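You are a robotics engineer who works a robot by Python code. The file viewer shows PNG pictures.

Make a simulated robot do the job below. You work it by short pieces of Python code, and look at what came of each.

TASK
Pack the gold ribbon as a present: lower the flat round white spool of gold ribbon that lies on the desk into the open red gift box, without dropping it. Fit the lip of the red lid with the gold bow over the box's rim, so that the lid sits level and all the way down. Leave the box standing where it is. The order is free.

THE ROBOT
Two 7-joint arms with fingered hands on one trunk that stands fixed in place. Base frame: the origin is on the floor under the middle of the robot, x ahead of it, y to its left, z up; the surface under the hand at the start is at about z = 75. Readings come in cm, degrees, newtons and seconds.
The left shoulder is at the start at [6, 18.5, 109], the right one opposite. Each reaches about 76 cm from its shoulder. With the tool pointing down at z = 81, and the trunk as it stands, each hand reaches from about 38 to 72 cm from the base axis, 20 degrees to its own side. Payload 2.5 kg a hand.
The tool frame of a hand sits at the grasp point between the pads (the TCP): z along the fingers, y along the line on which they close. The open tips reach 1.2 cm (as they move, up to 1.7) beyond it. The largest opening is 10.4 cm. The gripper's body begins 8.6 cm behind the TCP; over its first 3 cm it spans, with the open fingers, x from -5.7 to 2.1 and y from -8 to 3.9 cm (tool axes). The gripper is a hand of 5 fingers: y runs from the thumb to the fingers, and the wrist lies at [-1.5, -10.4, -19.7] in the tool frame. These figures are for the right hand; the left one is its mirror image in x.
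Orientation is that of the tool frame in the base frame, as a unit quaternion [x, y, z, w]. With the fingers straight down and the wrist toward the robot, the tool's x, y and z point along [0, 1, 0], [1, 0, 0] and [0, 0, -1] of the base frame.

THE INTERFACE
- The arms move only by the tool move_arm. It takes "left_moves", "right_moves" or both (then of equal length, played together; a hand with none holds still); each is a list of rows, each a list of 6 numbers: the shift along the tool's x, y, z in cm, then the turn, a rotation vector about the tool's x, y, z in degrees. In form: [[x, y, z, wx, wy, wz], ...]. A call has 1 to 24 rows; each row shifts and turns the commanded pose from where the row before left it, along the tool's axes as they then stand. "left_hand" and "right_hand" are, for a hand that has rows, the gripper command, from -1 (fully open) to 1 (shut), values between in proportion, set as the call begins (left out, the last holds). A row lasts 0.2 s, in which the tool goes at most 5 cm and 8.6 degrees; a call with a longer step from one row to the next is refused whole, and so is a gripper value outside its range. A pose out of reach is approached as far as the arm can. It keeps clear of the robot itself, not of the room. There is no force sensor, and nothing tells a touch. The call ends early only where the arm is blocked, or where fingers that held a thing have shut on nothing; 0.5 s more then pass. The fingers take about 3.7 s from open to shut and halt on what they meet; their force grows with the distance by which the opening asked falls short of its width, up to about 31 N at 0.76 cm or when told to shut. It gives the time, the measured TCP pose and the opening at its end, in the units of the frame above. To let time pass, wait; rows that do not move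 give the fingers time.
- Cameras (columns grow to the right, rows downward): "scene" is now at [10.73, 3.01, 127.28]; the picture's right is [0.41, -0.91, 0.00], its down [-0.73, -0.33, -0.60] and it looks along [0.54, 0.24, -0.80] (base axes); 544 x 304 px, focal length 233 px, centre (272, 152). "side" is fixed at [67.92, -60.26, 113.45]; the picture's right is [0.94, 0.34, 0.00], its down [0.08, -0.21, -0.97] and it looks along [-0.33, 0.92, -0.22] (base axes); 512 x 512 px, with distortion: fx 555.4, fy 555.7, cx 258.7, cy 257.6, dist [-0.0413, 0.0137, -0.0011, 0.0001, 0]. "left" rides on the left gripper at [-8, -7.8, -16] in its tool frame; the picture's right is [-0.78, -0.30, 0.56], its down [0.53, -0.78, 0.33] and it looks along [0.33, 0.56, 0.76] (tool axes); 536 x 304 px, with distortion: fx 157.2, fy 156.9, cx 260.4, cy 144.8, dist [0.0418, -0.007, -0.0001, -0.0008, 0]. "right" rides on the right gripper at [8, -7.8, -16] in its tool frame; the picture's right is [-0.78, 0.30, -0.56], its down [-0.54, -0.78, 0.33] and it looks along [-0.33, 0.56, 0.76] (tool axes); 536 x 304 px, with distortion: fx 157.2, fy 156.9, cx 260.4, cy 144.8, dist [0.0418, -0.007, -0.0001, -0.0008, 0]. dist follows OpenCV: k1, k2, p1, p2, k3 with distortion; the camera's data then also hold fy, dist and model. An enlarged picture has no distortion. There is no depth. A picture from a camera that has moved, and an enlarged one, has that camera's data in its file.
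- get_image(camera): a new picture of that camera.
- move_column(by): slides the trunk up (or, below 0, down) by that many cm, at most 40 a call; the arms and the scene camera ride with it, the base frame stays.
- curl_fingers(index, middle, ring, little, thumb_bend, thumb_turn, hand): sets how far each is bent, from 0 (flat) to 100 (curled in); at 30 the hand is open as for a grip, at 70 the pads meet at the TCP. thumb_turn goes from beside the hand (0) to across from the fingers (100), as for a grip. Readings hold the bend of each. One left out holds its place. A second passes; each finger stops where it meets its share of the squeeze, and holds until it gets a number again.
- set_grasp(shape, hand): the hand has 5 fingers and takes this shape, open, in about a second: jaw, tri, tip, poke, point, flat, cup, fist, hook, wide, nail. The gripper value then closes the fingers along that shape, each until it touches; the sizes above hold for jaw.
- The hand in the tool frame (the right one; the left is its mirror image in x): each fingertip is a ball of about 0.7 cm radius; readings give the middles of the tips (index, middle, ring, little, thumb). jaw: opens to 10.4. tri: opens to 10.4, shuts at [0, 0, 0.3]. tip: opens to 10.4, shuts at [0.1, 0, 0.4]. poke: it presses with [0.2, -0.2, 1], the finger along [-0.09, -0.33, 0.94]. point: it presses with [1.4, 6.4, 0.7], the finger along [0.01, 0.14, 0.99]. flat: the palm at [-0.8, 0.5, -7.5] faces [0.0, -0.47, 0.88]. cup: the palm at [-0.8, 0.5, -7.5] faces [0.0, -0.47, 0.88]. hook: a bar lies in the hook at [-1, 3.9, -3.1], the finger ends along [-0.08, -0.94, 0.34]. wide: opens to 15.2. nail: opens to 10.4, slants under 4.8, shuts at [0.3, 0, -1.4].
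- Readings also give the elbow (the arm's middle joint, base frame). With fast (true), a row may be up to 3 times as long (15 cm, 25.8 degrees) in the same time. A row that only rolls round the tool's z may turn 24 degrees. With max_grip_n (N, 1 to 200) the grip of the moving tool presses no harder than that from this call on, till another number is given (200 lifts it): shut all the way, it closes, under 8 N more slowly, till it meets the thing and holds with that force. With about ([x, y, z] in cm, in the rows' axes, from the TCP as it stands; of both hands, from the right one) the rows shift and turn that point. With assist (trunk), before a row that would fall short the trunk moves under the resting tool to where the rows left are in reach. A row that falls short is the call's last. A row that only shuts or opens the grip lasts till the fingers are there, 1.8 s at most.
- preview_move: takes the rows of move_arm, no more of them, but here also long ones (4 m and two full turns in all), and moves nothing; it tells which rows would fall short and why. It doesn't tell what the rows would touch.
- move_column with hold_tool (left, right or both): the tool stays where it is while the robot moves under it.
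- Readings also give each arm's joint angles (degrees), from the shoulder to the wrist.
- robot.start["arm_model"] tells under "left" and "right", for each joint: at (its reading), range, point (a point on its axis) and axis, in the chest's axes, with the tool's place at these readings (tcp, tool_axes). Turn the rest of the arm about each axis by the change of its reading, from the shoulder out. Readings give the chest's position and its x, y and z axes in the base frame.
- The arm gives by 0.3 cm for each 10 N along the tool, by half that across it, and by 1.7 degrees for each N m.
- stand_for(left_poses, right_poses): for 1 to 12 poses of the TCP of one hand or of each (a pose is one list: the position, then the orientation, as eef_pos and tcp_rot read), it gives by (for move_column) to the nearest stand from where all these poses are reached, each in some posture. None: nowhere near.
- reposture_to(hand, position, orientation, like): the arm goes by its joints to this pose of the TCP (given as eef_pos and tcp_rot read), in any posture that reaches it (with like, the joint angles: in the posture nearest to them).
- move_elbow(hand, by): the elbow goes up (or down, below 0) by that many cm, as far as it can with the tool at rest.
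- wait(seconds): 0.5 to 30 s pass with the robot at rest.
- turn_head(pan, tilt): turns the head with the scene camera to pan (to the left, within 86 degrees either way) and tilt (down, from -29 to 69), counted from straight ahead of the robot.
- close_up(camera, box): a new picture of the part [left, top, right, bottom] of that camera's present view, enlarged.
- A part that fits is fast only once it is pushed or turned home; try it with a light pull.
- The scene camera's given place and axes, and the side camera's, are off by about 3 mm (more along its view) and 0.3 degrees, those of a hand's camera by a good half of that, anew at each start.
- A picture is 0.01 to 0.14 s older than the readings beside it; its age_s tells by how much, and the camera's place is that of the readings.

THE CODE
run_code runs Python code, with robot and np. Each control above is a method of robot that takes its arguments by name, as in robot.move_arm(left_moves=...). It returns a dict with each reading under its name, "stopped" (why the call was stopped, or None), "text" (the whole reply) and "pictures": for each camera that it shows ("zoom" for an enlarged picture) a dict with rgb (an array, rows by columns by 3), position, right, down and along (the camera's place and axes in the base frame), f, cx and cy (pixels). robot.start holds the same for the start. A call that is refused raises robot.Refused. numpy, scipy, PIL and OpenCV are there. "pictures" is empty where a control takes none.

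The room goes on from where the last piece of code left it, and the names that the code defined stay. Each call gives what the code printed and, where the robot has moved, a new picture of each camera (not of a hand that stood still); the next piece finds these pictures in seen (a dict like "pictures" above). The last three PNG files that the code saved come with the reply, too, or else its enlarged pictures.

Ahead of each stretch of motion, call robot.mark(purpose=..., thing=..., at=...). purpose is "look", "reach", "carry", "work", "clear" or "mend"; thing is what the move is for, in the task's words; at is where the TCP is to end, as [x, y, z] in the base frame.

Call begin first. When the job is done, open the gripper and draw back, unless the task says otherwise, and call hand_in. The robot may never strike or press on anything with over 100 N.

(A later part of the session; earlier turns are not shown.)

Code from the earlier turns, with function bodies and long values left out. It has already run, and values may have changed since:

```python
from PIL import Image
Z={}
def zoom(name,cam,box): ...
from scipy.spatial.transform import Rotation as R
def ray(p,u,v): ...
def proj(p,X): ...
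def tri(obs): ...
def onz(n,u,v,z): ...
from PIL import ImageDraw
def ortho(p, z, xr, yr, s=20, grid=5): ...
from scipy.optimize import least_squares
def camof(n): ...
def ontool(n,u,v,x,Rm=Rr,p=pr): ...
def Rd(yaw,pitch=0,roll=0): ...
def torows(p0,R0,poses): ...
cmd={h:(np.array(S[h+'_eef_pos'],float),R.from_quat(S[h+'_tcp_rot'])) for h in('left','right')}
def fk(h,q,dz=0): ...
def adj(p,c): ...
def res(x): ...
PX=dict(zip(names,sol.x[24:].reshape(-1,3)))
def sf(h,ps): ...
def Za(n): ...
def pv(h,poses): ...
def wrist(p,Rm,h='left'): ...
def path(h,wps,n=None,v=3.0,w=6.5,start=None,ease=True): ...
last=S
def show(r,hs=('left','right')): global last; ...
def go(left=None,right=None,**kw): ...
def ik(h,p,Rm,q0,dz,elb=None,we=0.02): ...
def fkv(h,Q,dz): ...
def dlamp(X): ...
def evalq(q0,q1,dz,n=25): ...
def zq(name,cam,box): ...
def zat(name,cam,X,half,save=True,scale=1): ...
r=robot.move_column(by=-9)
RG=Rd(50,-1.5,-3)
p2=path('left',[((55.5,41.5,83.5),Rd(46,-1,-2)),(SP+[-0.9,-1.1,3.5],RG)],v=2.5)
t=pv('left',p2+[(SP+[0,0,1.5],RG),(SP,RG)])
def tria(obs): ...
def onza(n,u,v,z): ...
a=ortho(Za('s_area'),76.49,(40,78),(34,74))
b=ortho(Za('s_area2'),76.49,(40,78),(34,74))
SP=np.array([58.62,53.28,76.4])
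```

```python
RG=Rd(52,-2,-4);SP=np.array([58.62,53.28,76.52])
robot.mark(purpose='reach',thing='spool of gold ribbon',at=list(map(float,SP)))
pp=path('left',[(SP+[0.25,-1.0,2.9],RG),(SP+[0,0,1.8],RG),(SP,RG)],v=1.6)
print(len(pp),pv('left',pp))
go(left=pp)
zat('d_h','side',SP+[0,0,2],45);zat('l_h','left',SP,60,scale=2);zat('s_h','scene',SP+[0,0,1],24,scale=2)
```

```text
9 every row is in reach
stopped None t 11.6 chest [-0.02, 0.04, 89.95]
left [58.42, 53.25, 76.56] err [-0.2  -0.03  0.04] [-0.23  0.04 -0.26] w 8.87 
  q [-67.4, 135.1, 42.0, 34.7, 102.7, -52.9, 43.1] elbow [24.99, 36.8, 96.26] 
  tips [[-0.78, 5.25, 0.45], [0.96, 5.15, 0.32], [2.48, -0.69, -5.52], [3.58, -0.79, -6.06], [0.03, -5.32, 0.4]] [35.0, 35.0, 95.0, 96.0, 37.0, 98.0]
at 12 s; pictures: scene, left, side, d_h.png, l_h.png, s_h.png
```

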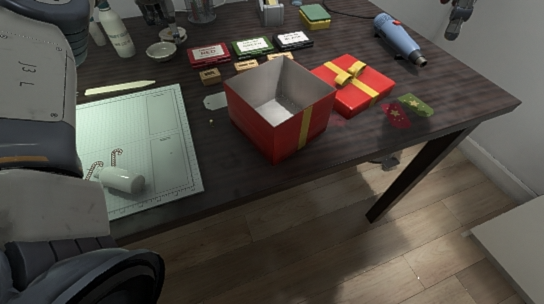

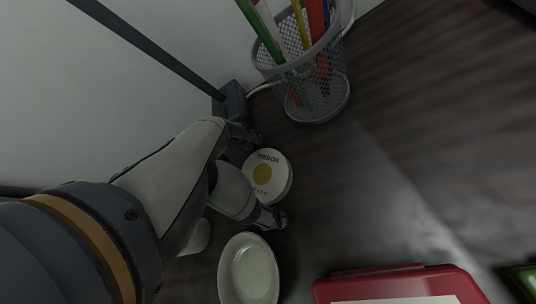

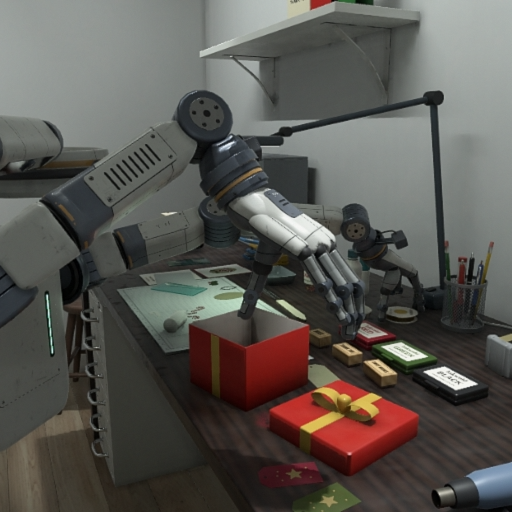

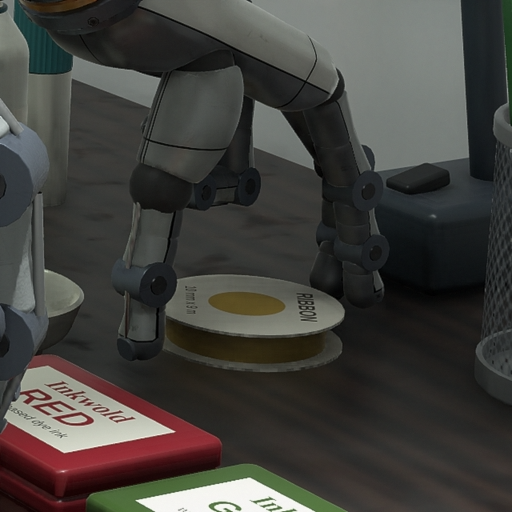

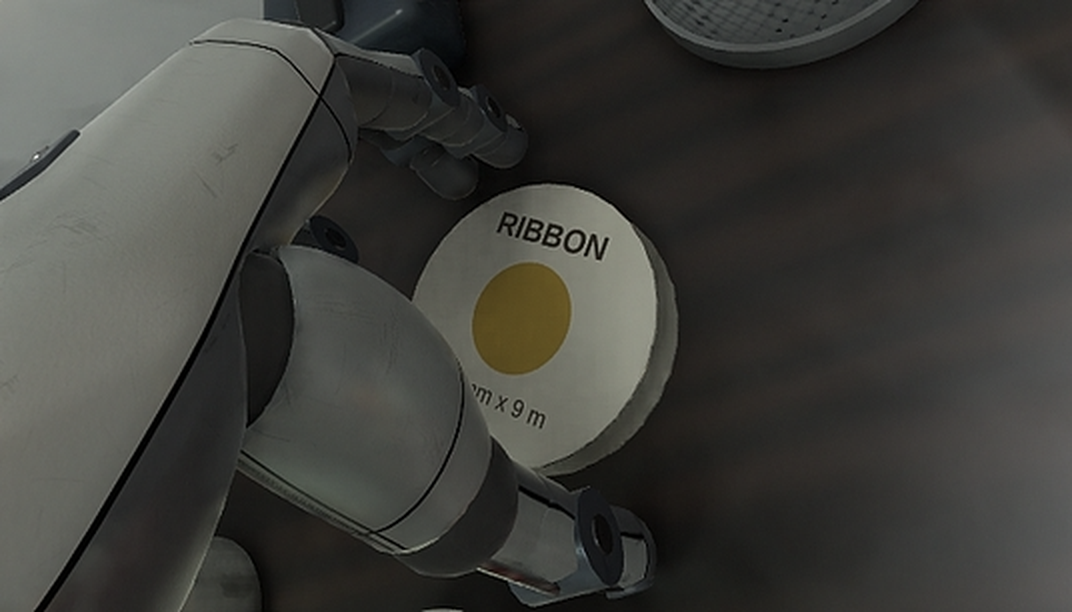

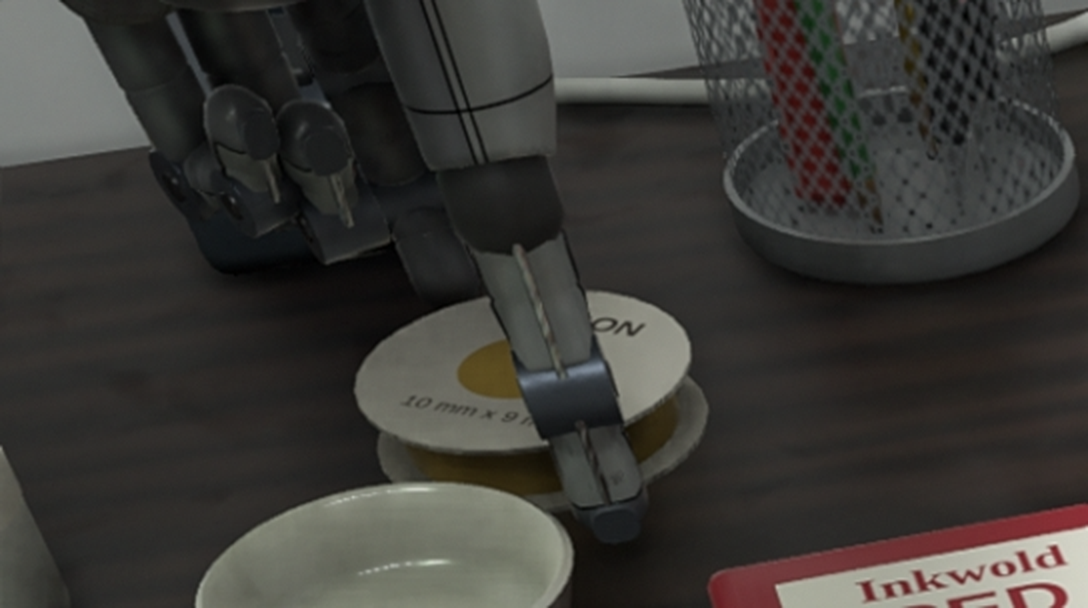

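```python
def intool(X,h='left'): return R.from_quat(last[h+'_tcp_rot']).inv().apply(np.array(X)-last[h+'_eef_pos'])
def tipsb(h='left'): return np.array(last[h+'_eef_pos'])+R.from_quat(last[h+'_tcp_rot']).apply(last[h+'_fingertips'])
X,e=tria([('d_h',247,304),('l_h',261,159)]);print(X,e,intool(X))
go(left=[cmd['left']],left_hand=1,max_grip_n=10)
print(tipsb())
zat('d_h','side',SP+[0,0,2],45);zat('l_h','left',SP,60,scale=2)
```

```text
[58.36 53.64 76.48] [0.12 0.12] [0.29 0.27 0.06]
stopped None t 13.7 chest [-0.02, 0.04, 89.95]
left [58.41, 53.24, 76.58] err [-0.21 -0.04  0.06] [-0.23  0.04 -0.26] w 6.36 
  q [-67.4, 135.1, 42.0, 34.7, 102.7, -52.9, 43.1] elbow [24.99, 36.8, 96.26] 
  tips [[-0.83, 3.99, 0.41], [0.86, 4.14, 0.45], [2.38, -0.73, -6.09], [3.65, -0.8, -6.51], [-0.01, -3.72, 0.34]] [45.0, 44.0, 98.0, 99.0, 47.0, 100.0]
[[61.56 55.85 76.36]
 [60.33 57.01 76.2 ]
 [55.64 54.26 82.46]
 [54.57 55.   82.78]
 [56.14 50.31 76.13]]
at 14 s; pictures: scene, left, side, d_h.png, l_h.png
```

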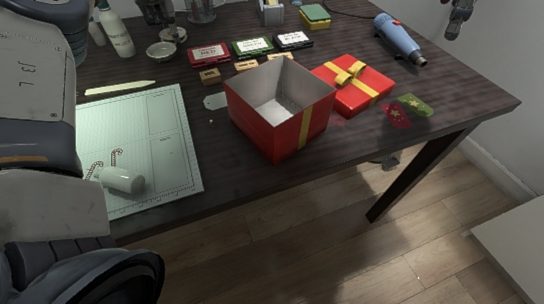

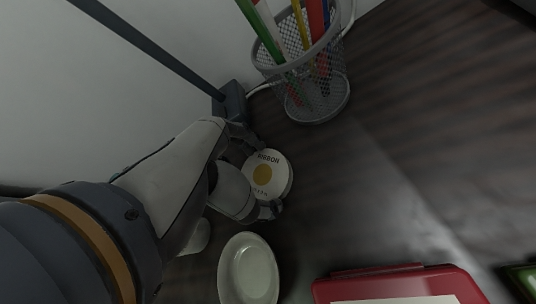

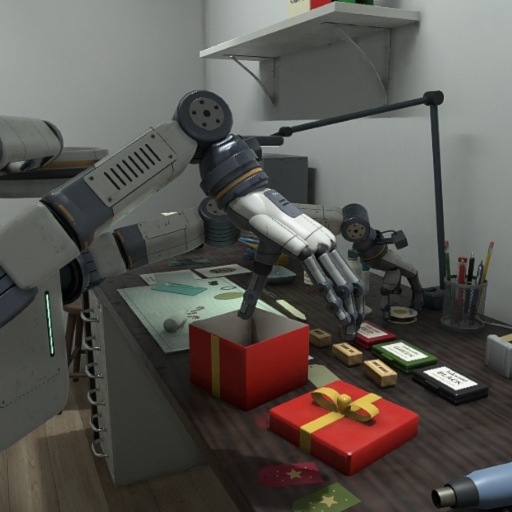

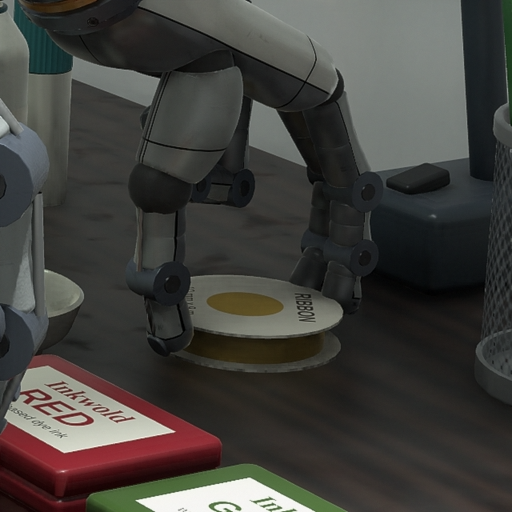

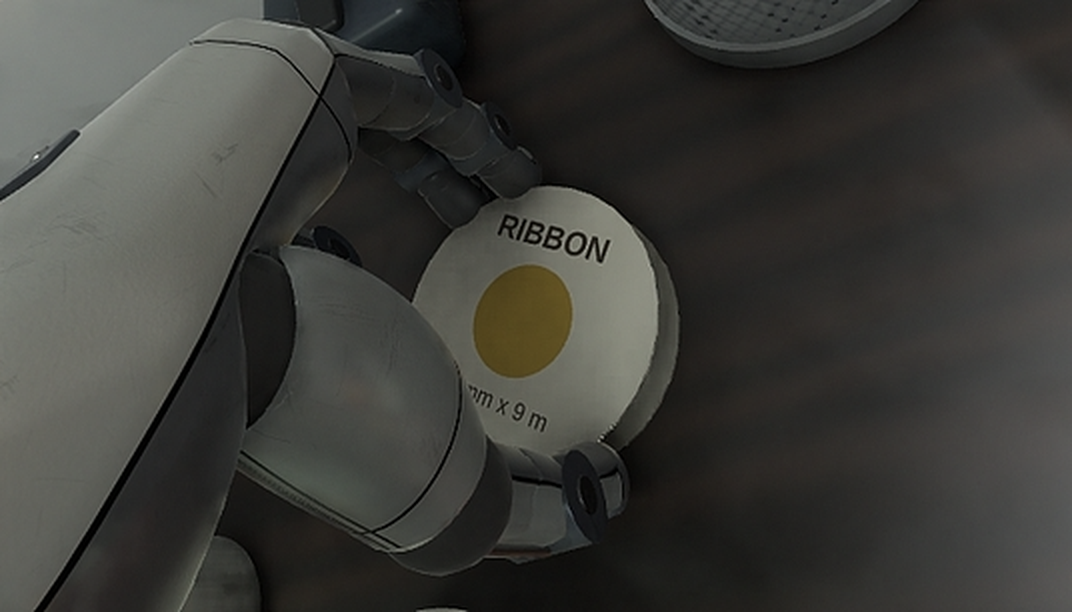

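```python
BC=np.array([39.55,14.22]);BY=63.2
RB=Rd(BY-45,-2,-4)
TB=np.r_[BC,0]-Rd(BY-45).apply([0.7,0.55,0])
print(TB)
robot.mark(purpose='carry',thing='spool of gold ribbon',at=[float(TB[0]),float(TB[1]),76.8])
pa=path('left',[(SP+[-.1,-.1,2.0],RG),(SP+[-.5,-1.2,4.0],RG)],v=1.2)
pb=path('left',[((54,42,86),Rd(45,-2,-4)),((45,25,89.5),Rd(30,-2,-4)),(TB+[0,0,88.5],RB)],start=pa[-1],v=3)
pc=path('left',[(TB+[0,0,76.7],RB)],start=pb[-1],v=5)
print(len(pa),len(pb),pv('left',pa[::2]+pb[::2]+pc))
go(left=pa)
zat('d_h','side',SP+[0,0,4],45);zat('l_h','left',cmd['left'][0],60,scale=2)
```

```text
[39.25 13.38  0.  ]
5 20 every row is in reach
stopped None t 15.2 chest [-0.02, 0.04, 90.0]
left [58.04, 52.16, 80.66] err [-0.08  0.08  0.14] [-0.23  0.04 -0.26] w 6.36 
  q [-60.2, 136.5, 36.7, 37.1, 105.4, -56.4, 43.3] elbow [24.41, 36.22, 98.97] 
  tips [[-1.0, 3.97, 0.44], [0.77, 4.1, 0.36], [2.56, -0.44, -6.54], [3.68, -0.59, -7.01], [-0.01, -3.72, 0.34]] [45.0, 44.0, 100.0, 100.0, 47.0, 100.0]
at 15 s; pictures: scene, left, side, d_h.png, l_h.png
```

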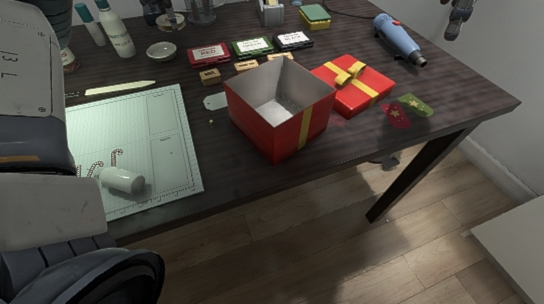

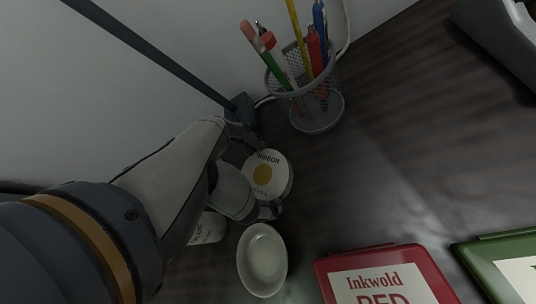

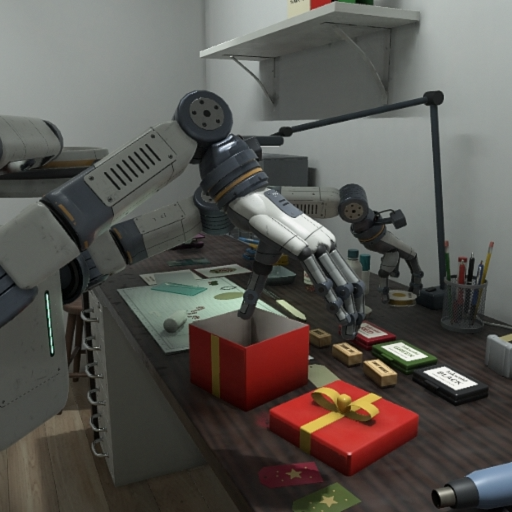

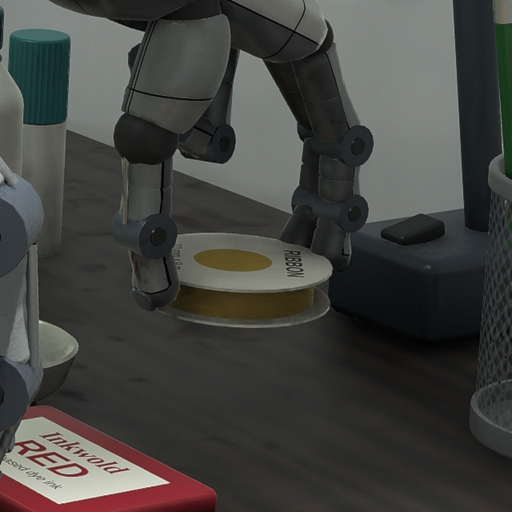

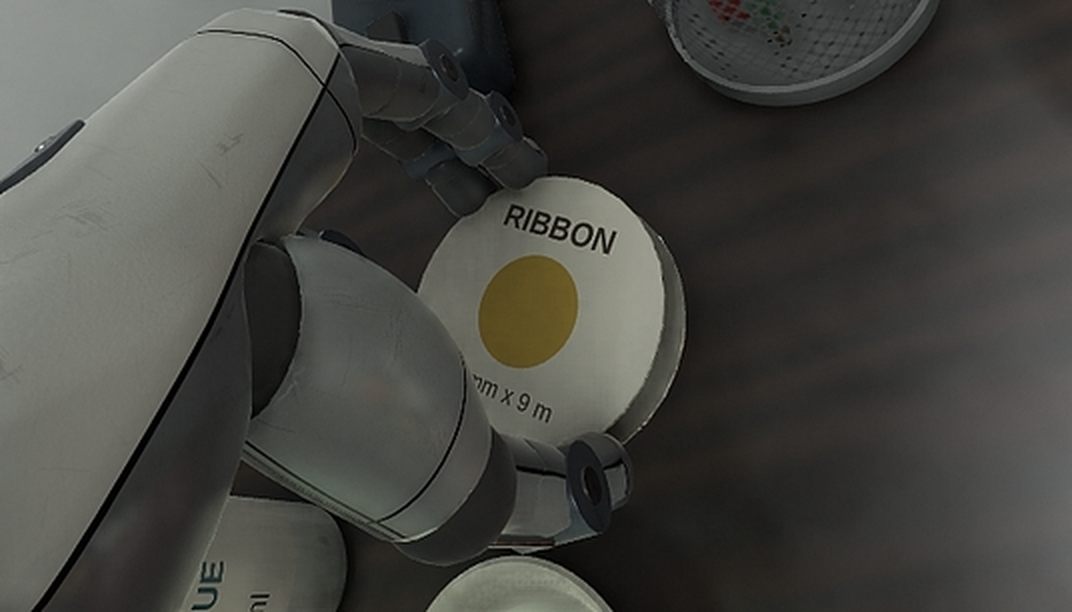

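```python
go(left=pb)
P=cmd['left'][0]
zat('d_h','side',P+[0,0,0],75);zat('l_h','left',P,75,scale=2);zat('s_h','scene',P+[0,0,-1],55,scale=2)
seen_r=robot.get_image(camera='right')['pictures']['right']
```

```text
stopped None t 19.6 chest [-0.03, 0.08, 90.06]
left [39.26, 13.26, 88.61] err [ 0.01 -0.12  0.11] [-0.19  0.07  0.03] w 6.34 
  q [-20.5, 138.8, 55.3, 123.6, 100.6, -75.0, 90.2] elbow [14.58, 35.17, 109.55] 
  tips [[-1.0, 3.97, 0.44], [0.77, 4.1, 0.36], [2.56, -0.44, -6.54], [3.68, -0.59, -7.01], [-0.01, -3.72, 0.34]] [45.0, 44.0, 100.0, 100.0, 47.0, 100.0]
at 20 s; pictures: scene, left, side, d_h.png, l_h.png, s_h.png
```

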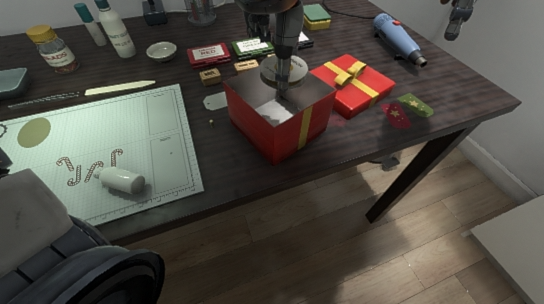

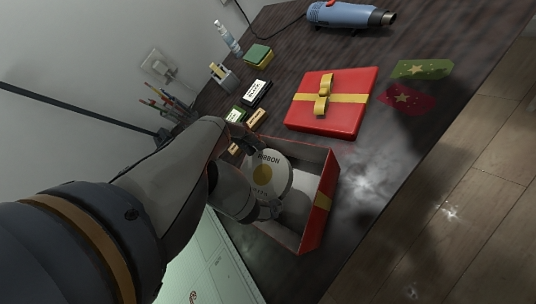

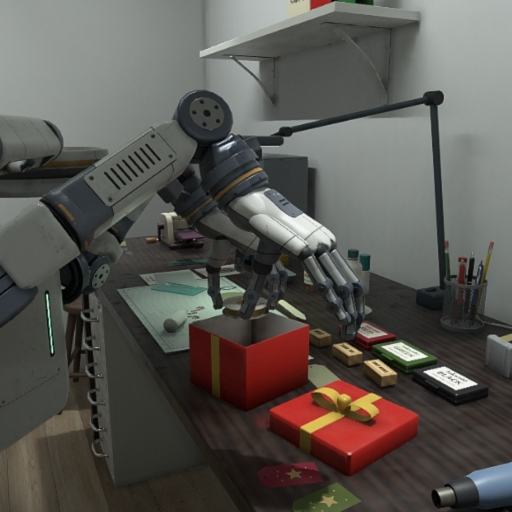

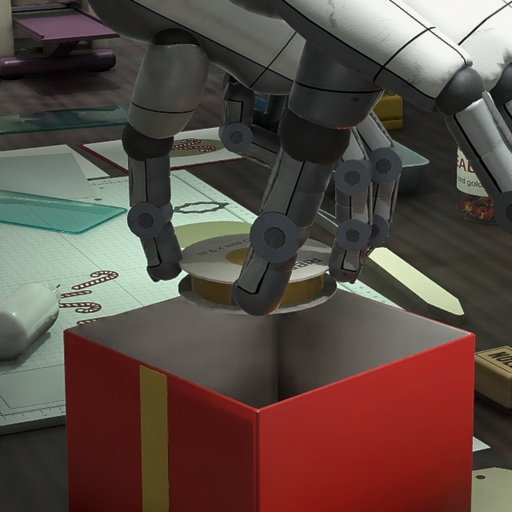

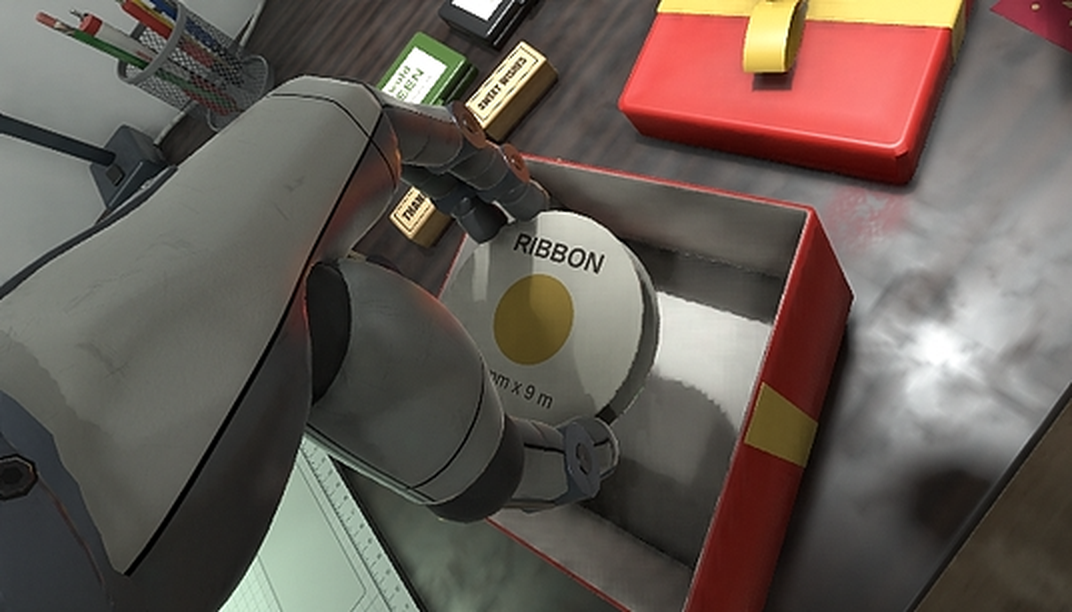

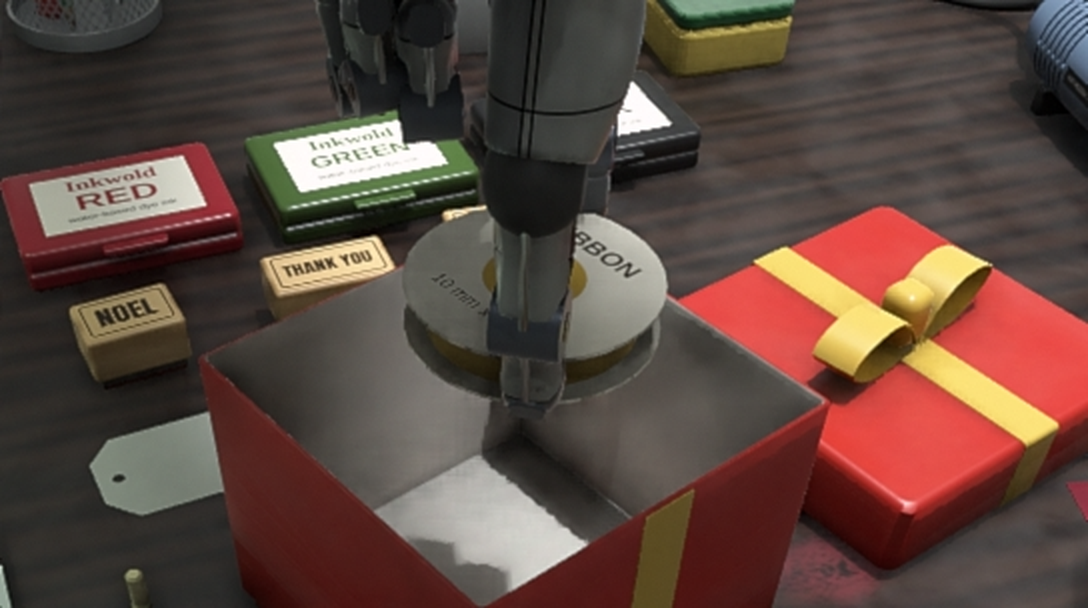

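```python
Tn=np.array(last['left_eef_pos']);RL=Rd(BY-45)
def lev(n,u,v,ax,val):
    o,d=ray(Za(n),u,v);o=RL.inv().apply(o-Tn);d=RL.inv().apply(d);return o+d*(val-o[ax])/d[ax]
c=RL.inv().apply(np.r_[BC,0]-Tn);print('box centre in hand',c)
def gap(p): return round((8.84-abs(p[0]-c[0])-abs(p[1]-c[1]))/1.414,2)
for k,a in dict(litPIPout=('s_h',165,50,1,2.2),litout=('s_h',158,3,1,1.9),thumbMCPright=('s_h',322,5,1,-3)).items():
    p=lev(*a);print(k,p,gap(p))
for k,a in dict(thumbIP=('d_h',126,220,0,-.9),thumbMCP=('d_h',122,140,0,0),heel=('d_h',150,40,0,3),heel2=('d_h',100,8,0,3),midPIP=('d_h',403,165,0,2.0),idxPIP=('d_h',370,178,0,-1.8),ringDIP=('d_h',236,137,0,2.4)).items():
    p=lev(*a);print(k,p,gap(p))
print('box by left cam B',onz('l_h',405,104,84.78),PX['bB'],'side',onza('d_h',258,410,84.78),onza('d_h',64,331,84.78),PX['bC'])
zat('l_lid3','left',[56.2,4.9,78],45,False)
zq('l_box3','left',[225,120,360,270])
zat('r_h','right',Tn,50,scale=2)
```

```text
box centre in hand [ 0.82  0.58 88.61]
litPIPout [ 5.8   2.2  -3.12] 1.58
litout [ 5.89  1.9  -5.52] 1.73
thumbMCPright [-1.78 -3.   -7.92] 1.89
thumbIP [-0.9  -5.48 -1.83] 0.75
thumbMCP [ 0.   -5.69 -5.16] 1.24
heel [ 3.   -4.73 -8.98] 0.96
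heel2 [  3.    -6.91 -10.41] -0.58
midPIP [ 2.    6.5  -3.58] 1.23
idxPIP [-1.8   5.01 -4.01] 1.26
ringDIP [ 2.4  -0.92 -4.72] 4.08
box by left cam B [42.3   5.71 84.78] [42.41  5.55 84.76] side [42.39  5.53 84.78] [30.88 11.26 84.78] [30.83 11.37 84.79]
Traceback (most recent call last):
  File "code25", line 14, in <module>
    zat('r_h','right',Tn,50,scale=2)
    ~~~^^^^^^^^^^^^^^^^^^^^^^^^^^^^^
  File "code18", line 7, in zat
    p=zq(name,cam,[max(0,u-hw),max(0,v-half),min(W,u+hw),min(H,v+half)])
  File "code18", line 3, in zq
    r=robot.close_up(camera=cam,box=[int(b) for b in box]);Z[name]=r['pictures']['zoom'];return Z[name]
Refused: -26 is not a number from 0 to 536
at 20 s; pictures: 221_zoom.png, 222_zoom.png
```

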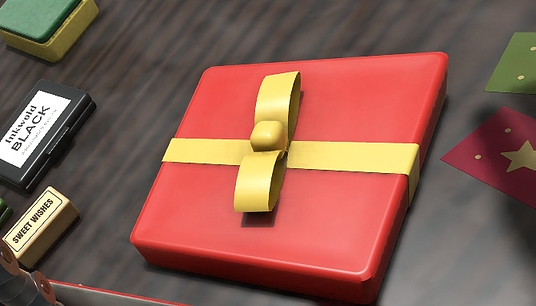

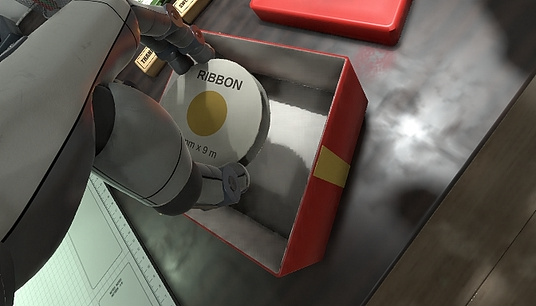

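```python
print(tria([('s_in',266,154),('s_h',262,216),('r_box',198,68)]))
print(tria([('s_in',266,154),('s_h',262,216)]))
Z['r_boxa']=Za('r_box');print(tria([('s_in',266,154),('s_h',262,216),('r_boxa',198,68)]),tria([('s_in',271,25),('r_boxa',196,40)]))
# spool top-disc fit
obs=[('s_h',p) for p in np.array([(403,280),(667,287),(430,229),(440,333),(620,343),(640,240),(590,214),(570,356),(480,210)])/2]+[('l_h',p) for p in np.array([(560,211),(620,240),(644,310),(630,375),(600,412),(462,262),(445,295)])/2]+[('d_h',p) for p in [(180,258),(200,240),(240,234),(200,277),(310,277),(310,240)]]
def f(x):
    c=x[:3];n=np.array([x[3],x[4],1]);n/=np.linalg.norm(n);r=[]
    for im,(u,v) in obs:
        o,d=ray(Za(im) if im[0] in 'sd' else Z[im],u,v);X=o+d*((c-o)@n)/(d@n);r.append((np.linalg.norm(X-c)-x[5]))
    return r
s=least_squares(f,np.r_[Tn,0,0,3.52],loss='soft_l1',f_scale=.05);print(s.x,np.degrees(s.x[3:5]),s.fun,s.x[:3]-Tn)
Image.fromarray(Z['r_box2']['rgb']).resize((1072,612)).save('r_box2.png')
```

```text
(array([46.34, 16.55, 77.38]), array([0.31, 0.44, 0.49]))
(array([48.08, 16.96, 75.46]), array([0.04, 0.04]))
(array([46.21, 16.6 , 77.54]), array([0.37, 0.55, 0.7 ])) (array([47.84, 16.95, 84.87]), array([0.02, 0.02]))
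[39.24 13.55 88.42  0.01 -0.01  3.5 ] [ 0.59 -0.69] [-0.07  0.04  0.03 -0.01 -0.    0.02  0.03 -0.04 -0.02 -0.15 -0.12 -0.05  0.09  0.1   0.07  0.11 -0.14  0.08 -0.03  0.04 -0.   -0.06] [-0.02  0.29 -0.19]
at 20 s; pictures: r_box2.png
```

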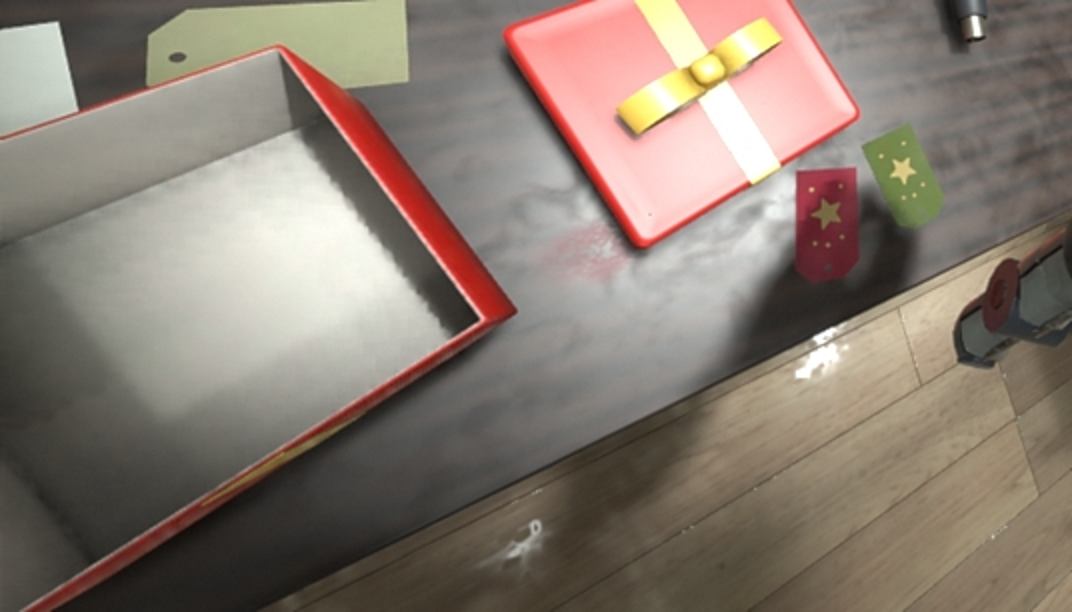

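```python
a=onz('r_box2',0,70.5,84.78);b=onz('r_box2',139,26,84.78);nw=np.cross(b-a,[0,0,1])
for u,v in[(5,121),(147,65)]:
    o,d=ray(Z['r_box2'],u,v);print('floor',o+d*((a-o)@nw)/(d@nw))
TB2=np.r_[Tn[:2],0]+RL.apply([0.2,0.15,0])
robot.mark(purpose='carry',thing='spool of gold ribbon',at=[float(TB2[0]),float(TB2[1]),76.9])
zs=[87.7,86.2,84.4,82.6,80.8,79.3,78.2,77.5,77.1,76.9]
pp=[(TB2+[0,0,z],RB) for z in zs]
print(pv('left',pp))
go(left=pp)
P=cmd['left'][0]
zq('d_h','side',[180,270,320,430]);Image.fromarray(Z['d_h']['rgb']).save('d_h.png');zat('l_h','left',P,90,scale=2);zat('s_h','scene',P+[0,0,6],55,scale=2)
```

```text
floor [39.35 21.29 75.22]
floor [46.22 17.59 75.64]
every row is in reach
stopped None t 21.8 chest [-0.02, 0.08, 90.09]
left [39.34, 13.41, 76.83] err [-0.   -0.09 -0.07] [-0.35  0.04  0.02] w 6.34 
  q [-38.9, 137.1, 51.9, 136.3, 75.1, -71.2, 110.6] elbow [20.19, 35.76, 105.59] 
  tips [[-1.0, 3.97, 0.44], [0.77, 4.1, 0.36], [2.56, -0.44, -6.54], [3.68, -0.59, -7.01], [-0.01, -3.72, 0.34]] [45.0, 44.0, 100.0, 100.0, 47.0, 100.0]
at 22 s; pictures: scene, left, side, d_h.png, l_h.png, s_h.png
```

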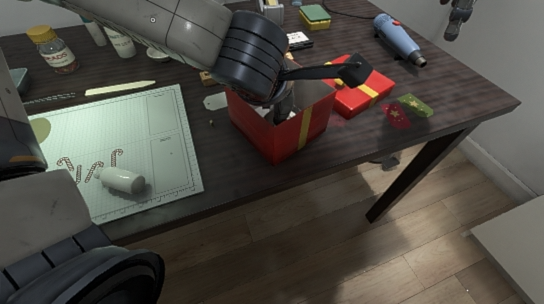

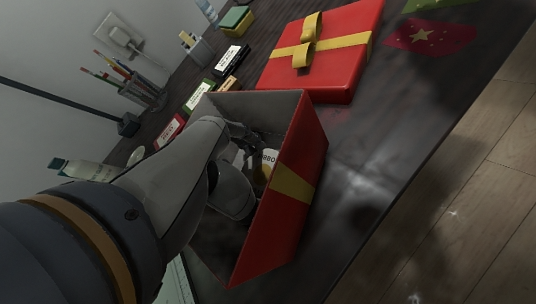

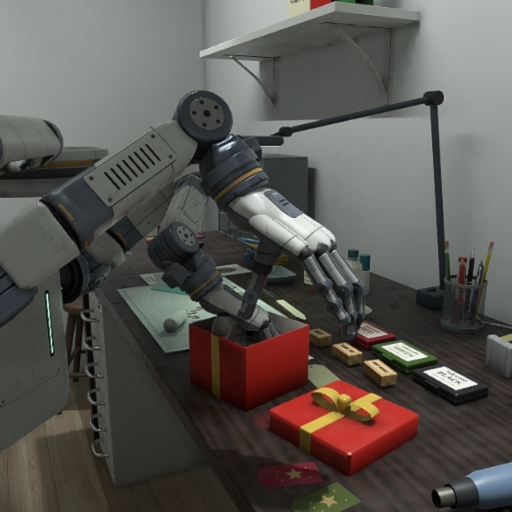

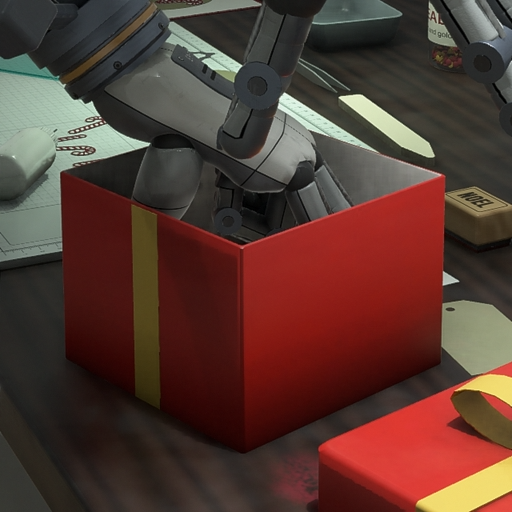

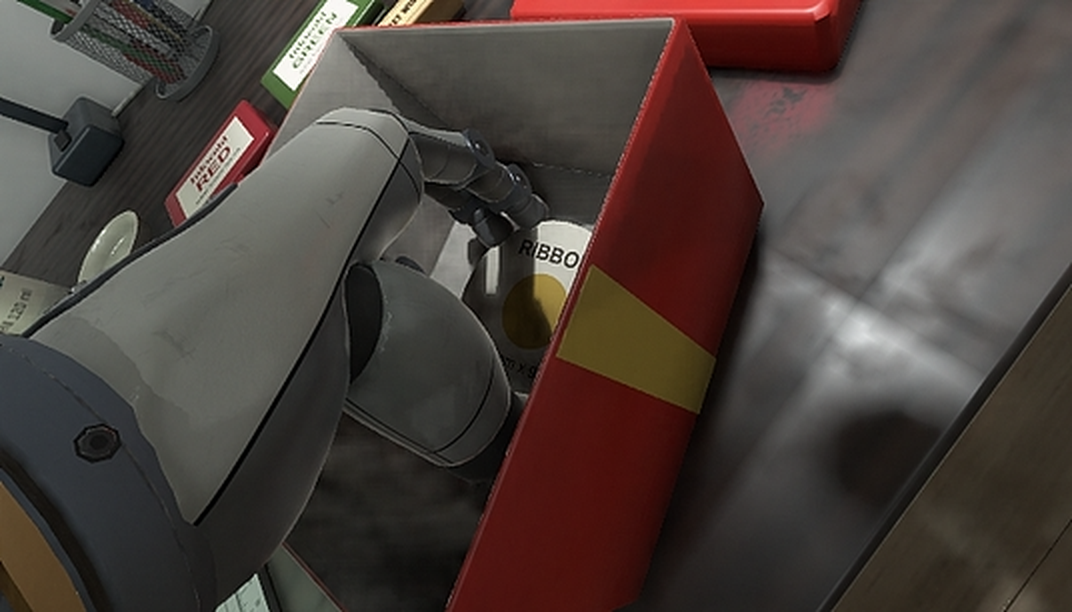

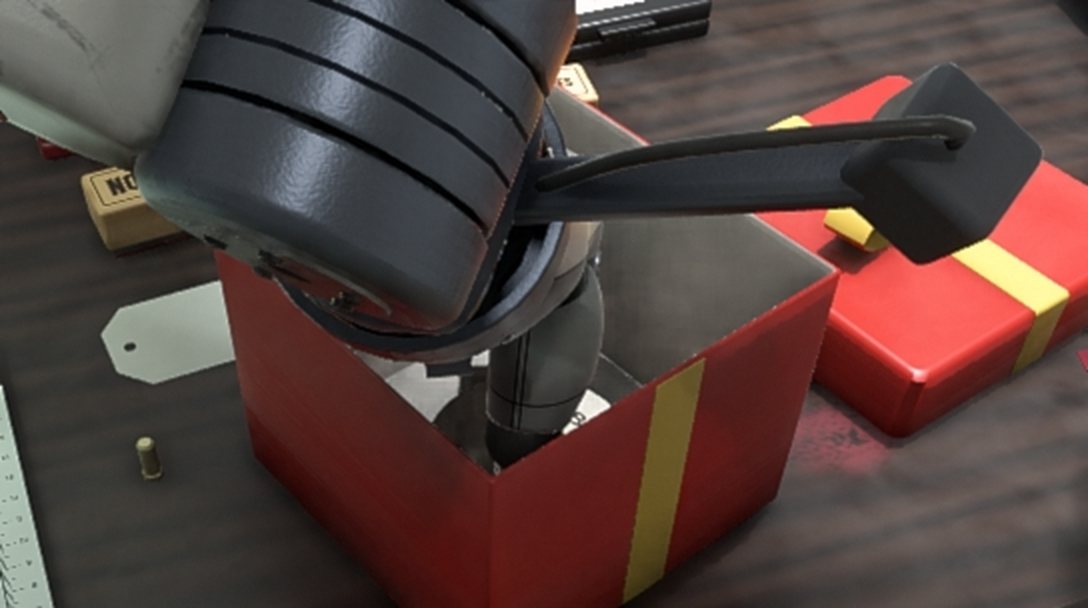

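```python
robot.mark(purpose='clear',thing='spool of gold ribbon',at=[45,34,89])
go(left=[cmd['left']],left_hand=1-2*7.75/10.4)
if last['left_width']>7.3:
    pp=[(TB2+[0,0,z],RB) for z in (77.4,78.5,80.2,82.3,84.5,86.5)]
    pp+=path('left',[(TB2+[.4,1.4,88.4],RB),((42,22,89.3),Rd(17,-1,-2)),((45,34,89),Rd(15))],start=pp[-1],v=3.0)
    t=pv('left',pp);print(len(pp),t)
    if t.startswith('every'): go(left=pp)
    zq('r_h','right',[0,110,130,304]);Image.fromarray(Z['r_h']['rgb']).resize((1072,612)).save('r_h.png')
```

```text
stopped None t 23.1 chest [-0.02, 0.08, 90.09]
left [39.28, 13.37, 76.81] err [-0.06 -0.13 -0.09] [-0.19  0.07  0.03] w 7.87 
  q [-38.9, 136.9, 51.7, 136.5, 74.9, -71.2, 110.6] elbow [20.08, 35.73, 105.59] 
  tips [[-0.9, 4.59, 0.39], [0.83, 4.68, 0.34], [2.49, -0.58, -5.9], [3.63, -0.81, -6.4], [-0.04, -4.68, 0.3]] [40.0, 40.0, 97.0, 98.0, 40.0, 99.0]
16 every row is in reach
stopped None t 26.6 chest [-0.02, 0.09, 90.01]
left [45.12, 33.98, 89.01] err [ 0.12 -0.02  0.01] [-0.25  0.05  0.21] w 7.87 
  q [-25.9, 112.3, 51.2, 100.3, 90.3, -80.4, 42.1] elbow [12.26, 42.88, 100.18] 
  tips [[-0.9, 4.59, 0.39], [0.83, 4.68, 0.34], [2.49, -0.74, -5.44], [3.59, -0.8, -6.23], [-0.04, -4.68, 0.3]] [40.0, 40.0, 95.0, 96.0, 40.0, 99.0]
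at 27 s; pictures: scene, left, side, r_h.png
```

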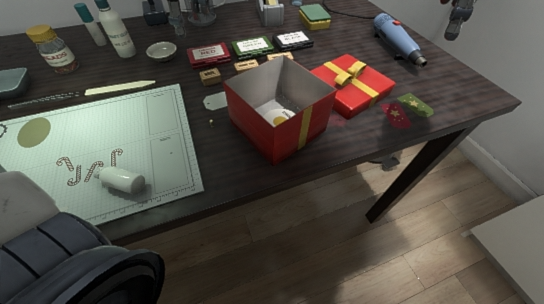

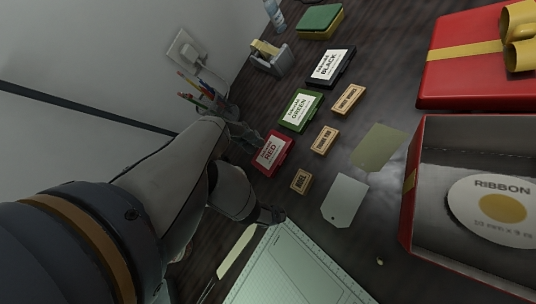

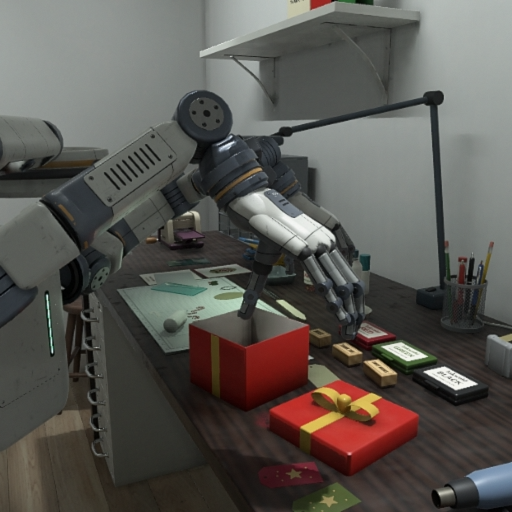

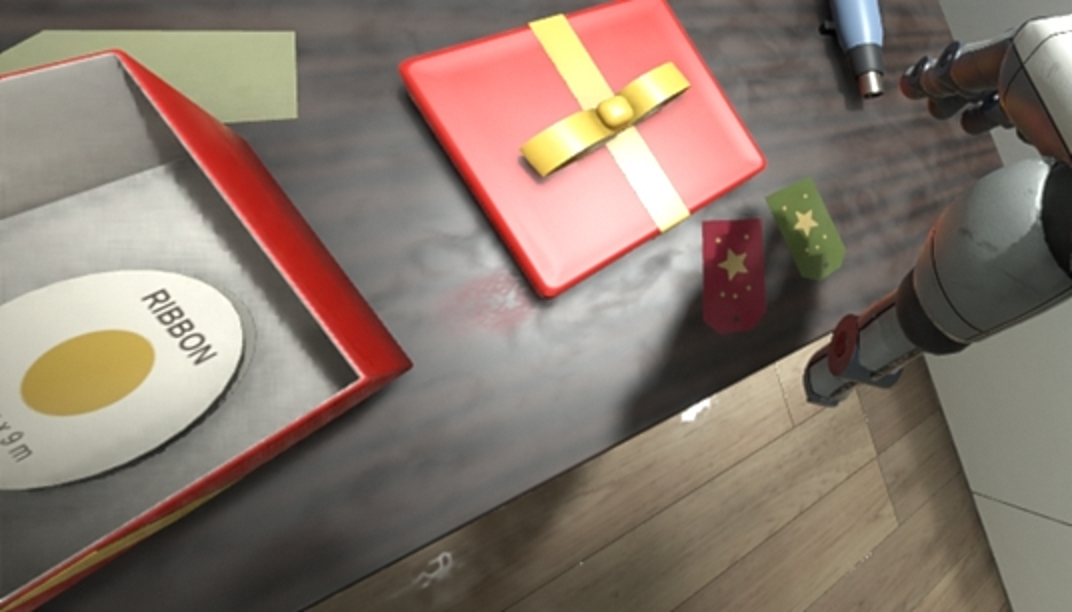

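```python
from scipy.ndimage import map_coordinates, gaussian_filter
from scipy.spatial import ConvexHull
_s=np.array([[np.cos(a)*np.cos(b),np.sin(a)*np.cos(b),np.sin(b)] for a in np.linspace(0,np.pi/2,5) for b in np.linspace(0,np.pi/2,5)])
def rbox(W,H,r):
    return np.concatenate([(np.array([W/2-r,W/2-r,H/2-r])+r*_s)*[i,j,k] for i in(1,-1) for j in(1,-1) for k in(1,-1)])-[0,0,H/2]
def poseR(x): return R.from_rotvec([x[4],x[5],0],degrees=True)*R.from_euler('z',x[3],degrees=True)
def model(x): return poseR(x).apply(rbox(*x[6:9]))+x[:3]   # x: top centre, yaw, tilt x, tilt y, W,H,r
def hull(p,x):
    uv=proj(p,model(x));h=ConvexHull(uv);return uv[h.vertices],h.equations
def redn(p):
    a=p['rgb'].astype(float);return gaussian_filter((a[...,0]-np.maximum(a[...,1],a[...,2]))/(a.sum(2)+25),.7),gaussian_filter(a,(.7,.7,0))
def edges(p,x,rng=7):
    rd,a=redn(p);V,_=hull(p,x);out=[];t=np.arange(-rng,rng+.01,.25);Hh,Ww=rd.shape
    for i in range(len(V)):
        A,B=V[i],V[(i+1)%len(V)];L=np.linalg.norm(B-A)
        if L<12: continue
        n=np.array([B[1]-A[1],A[0]-B[0]])/L
        for s in np.arange(4,L-3,4):
            c=A+(B-A)*s/L;q=c+t[:,None]*n
            if q.min()<1 or q[:,0].max()>Ww-2 or q[:,1].max()>Hh-2: continue
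            v=map_coordinates(rd,[q[:,1],q[:,0]],order=1);g=-np.gradient(v);k=g.argmax()
            if k<8 or k>len(t)-9: continue
            if v[k-8]>.16 and v[k+8]<.12 and v[k-8]-v[k+8]>.13:
                col=np.stack([map_coordinates(a[...,j],[q[:,1],q[:,0]],order=1) for j in range(3)],1)
                g2=np.linalg.norm(np.gradient(col,axis=0),axis=1)[k-6:k+7]**2
                out.append(c+n*(t[k-6:k+7]@g2/g2.sum()))
    return np.array(out).reshape(-1,2)
def fit(ps,x,free,rngs=(12,7,5),prior=None):
    x=np.array(x,float);xi=x.copy()
    for rg in rngs:
        E=[edges(p,x,rg) for p in ps]
        def f(y):
            z=x.copy();z[free]=y;r=[]
            for p,e in zip(ps,E):
                _,eq=hull(p,z);r+=list((e@eq[:,:2].T+eq[:,2]).max(1)) if len(e) else []
            if prior: r+=[(z[k]-xi[k])/s for k,s in prior.items()]
            return r
        s=least_squares(f,x[free],loss='cauchy',f_scale=.8,diff_step=None,x_scale=1.0,jac='3-point');x[free]=s.x
    return x,E,np.median(np.abs(s.fun))
def draw(ps,xs,E=None,name='fit.png',sc=2):
    ims=[]
    for i,p in enumerate(ps):
        im=Image.fromarray(p['rgb']);im=im.resize((im.width*sc,im.height*sc),Image.LANCZOS);d=ImageDraw.Draw(im)
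        for x in xs:
            V=(hull(p,x)[0]+.5)*sc-.5;d.line([tuple(v) for v in np.vstack([V,V[:1]])],fill=(0,255,255))
        if E is not None:
            for e in (E[i]+.5)*sc-.5: d.ellipse([e[0]-1,e[1]-1,e[0]+1,e[1]+1],fill=(0,255,0))
        ims.append(im)
    o=Image.new('RGB',(sum(i.width for i in ims),max(i.height for i in ims)));c=0
    for i in ims:o.paste(i,(c,0));c+=i.width
    o.save(name)
zat('d_b','side',[39.5,14.2,81],72,False);zat('s_b','scene',[39.5,14.2,81],62,False);zat('d_l','side',[56.2,4.9,77],85,False);zat('s_l','scene',[56.2,4.9,77],38,False);zat('r_l','right',[56.2,4.9,77],55,False)
xb,E,m=fit([Za('d_b'),Za('s_b')],[39.55,14.22,84.78,63.2,0,0,12.95,9.78,.1],[0,1,2,3,6,7]);print('box',xb,m,[len(e) for e in E]);draw([Za('d_b'),Za('s_b')],[xb],E,'fb.png')
xl,E,m=fit([Za('d_l'),Za('s_l')],[56.16,4.89,77.95,60.4,0,0,13.85,2.95,.3],[0,1,2,3,6,7,8]);print('lid',xl,m,[len(e) for e in E]);draw([Za('d_l'),Za('s_l')],[xl],E,'fl.png')
print('lid right cam',fit([Z['r_l']],xl,[0,1,3])[0],fit([Za('r_l')],xl,[0,1,3])[0],'left',fit([Z['l_lid3']],xl,[0,1,3])[0])
K=np.r_[xl[:2],79.5];RK=Rd(xl[3])
pp=path('right',[(K+[-.5,-1.6,6],Rd(xl[3]-5)),(K+[0,0,3],RK)],v=2.5)
print(len(pp),pv('right',pp+[(K,RK),(K+[0,0,10],RK),(np.r_[BC,90],Rd(63.2)),(np.r_[BC,86],Rd(63.2))]))
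q=np.array(last['right_joint angles'])
for p,Rm in pp[::3]+[(K,RK),(K+[-2,1,10],RK),(np.r_[BC,90],Rd(63.2)),(np.r_[BC,86],Rd(63.2))]:
    q,e,el=ik('right',p,Rm,q,-19);print(p,q,round(e,2),el)
```

```text
box [39.49 14.22 84.57 63.09  0.    0.   13.04  9.5   0.1 ] 0.15419572840613682 [159, 65]
lid [56.19  4.89 78.1  60.42  0.    0.   13.78  3.34  0.29] 0.2837344798832362 [225, 124]
lid right cam [56.3   4.43 78.1  60.66  0.    0.   13.78  3.34  0.29] [56.18  4.72 78.1  60.6   0.    0.   13.78  3.34  0.29] left [56.13  4.89 78.1  61.13  0.    0.   13.78  3.34  0.29]
13 right hand would fall short: row 9, 10, 11, 12, 13, 14, 15, 16 (row 9: joint 7 at its end (1 is at the shoulder); short by 1.7 cm and 6.0 degrees; another posture of the arm reaches the last pose; with assist the robot looks for a place from which the rows are in reach)
[52.96 -5.41 93.98] [ 112.39   19.73  -72.3    72.93 -106.17   96.75 -131.65] 0.0 [ 29.86 -25.83 100.48]
[53.74 -2.93 92.79] [ 108.92   18.52  -69.79   69.95 -102.77   89.91 -146.92] 0.0 [ 30.56 -25.3   99.14]
[54.65 -0.02 89.81] [ 103.38   15.83  -67.44   65.13  -98.45   83.24 -165.69] 0.0 [ 31.58 -24.09  96.87]
[55.6   3.01 85.88] [ 102.55   17.79  -77.82   72.23  -90.01   70.21 -172.  ] 3.81 [ 31.58 -24.89  96.13]
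[56.19  4.89 82.5 ] [ 101.36   17.31  -83.8    75.89  -90.     62.63 -172.  ] 5.79 [ 31.81 -24.64  95.4 ]
[56.19  4.89 79.5 ] [ 100.27   17.88  -88.19   77.1   -90.     58.04 -172.  ] 5.46 [ 31.87 -24.89  94.75]
[54.19  5.89 89.5 ] [ 104.18   13.96  -72.73   72.18  -90.     74.22 -172.  ] 5.48 [ 31.7  -23.16  97.1 ]
[39.55 14.22 90.  ] [ 108.59    5.44  -70.71   82.05  -85.35   77.43 -161.16] 0.0 [ 31.43 -19.18  99.25]
[39.55 14.22 86.  ] [ 104.25    7.39  -73.75   87.97  -89.21   73.49 -158.52] 0.0 [ 32.05 -20.07  97.19]
at 27 s; pictures: scene, side
```

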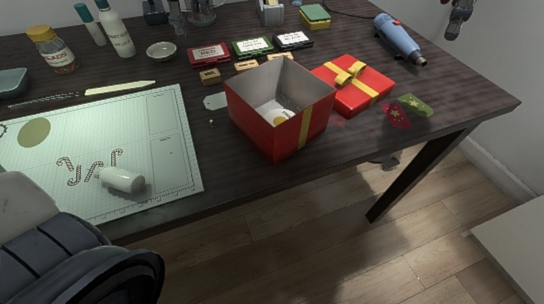

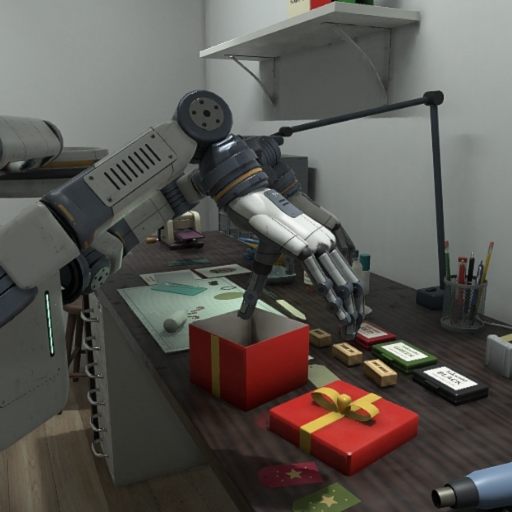

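```python
qr=np.array(last['right_joint angles'])
HV=K+[0,0,6.5]
qt,e,el=ik('right',HV,RK,np.array([102,17,-72,62,85,-72,0.]),-19);print(qt,e,el)
Q=qr+np.linspace(0,1,11)[:,None]*(qt-qr);T,M,P=fkv('right',Q,-19)
L=T[-1]-T[0];u=np.clip((T-T[0])@L/(L@L),0,1)
print(np.c_[T,np.linalg.norm(T-T[0]-u[:,None]*L,axis=1),T+M@np.array([8,-7.8,-16]),P[:,5]])
q=qt
for p,Rm in [(K,RK),(K+[-2,1,10],RK),(np.r_[BC,90],Rd(63.2)),(np.r_[BC,86],Rd(63.2))]:
    q,e,el=ik('right',p,Rm,q,-19);print(p,q,round(e,2),el)
a=Image.open('fb.png');a.resize((a.width*2//3,a.height*2//3)).save('fb2.png');a=Image.open('fl.png');a.resize((a.width*2//3,a.height*2//3)).save('fl2.png')
```

```text
[100.72   4.04 -68.06  43.02  93.46 -78.44 -19.93] 0.0003491410147315372 [ 32.45 -18.55  95.77]
[[ 52.83  -5.78  93.98   0.    45.     2.21 109.97  42.36  -7.29 113.68]
 [ 50.51   4.83  95.62   8.69  45.     3.32 114.28  43.49  -7.05 113.22]
 [ 47.75  12.63 102.08  18.99  46.84   1.82 118.3   44.61  -6.81 112.68]
 [ 47.44  15.72 111.37  27.67  50.57  -1.54 119.94  45.7   -6.57 112.07]
 [ 51.14  13.94 119.74  32.49  54.96  -5.1  117.89  46.76  -6.33 111.38]
 [ 58.2    8.98 123.44  33.39  58.09  -7.21 112.55  47.8   -6.1  110.62]
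 [ 66.     3.52 120.56  31.08  58.53  -6.98 105.9   48.79  -5.86 109.78]
 [ 71.17   0.03 111.92  26.3   56.08  -4.74 100.49  49.75  -5.63 108.87]
 [ 71.22  -0.31 100.72  19.76  51.93  -1.67  98.11  50.66  -5.39 107.89]
 [ 65.67   1.95  91.05  10.76  47.88   0.87  99.    51.52  -5.16 106.84]
 [ 56.19   4.89  86.     0.    45.38   2.06 102.    52.34  -4.93 105.72]]
[56.19  4.89 79.5 ] [ 92.48   8.64 -70.57  53.36  90.46 -71.76 -16.92] 0.0 [ 32.92 -20.69  91.83]
[54.19  5.89 89.5 ] [104.65   3.6  -67.17  45.18  94.29 -81.44 -15.59] 0.0 [ 31.98 -18.36  97.59]
[39.55 14.22 90.  ] [106.3    4.57 -67.62  82.04  91.82 -79.94  18.97] 0.0 [ 31.76 -18.81  98.32]
[39.55 14.22 86.  ] [101.73   6.59 -70.63  87.96  88.09 -76.2   21.44] 0.0 [ 32.34 -19.73  96.14]
at 27 s; pictures: fb2.png, fl2.png
```

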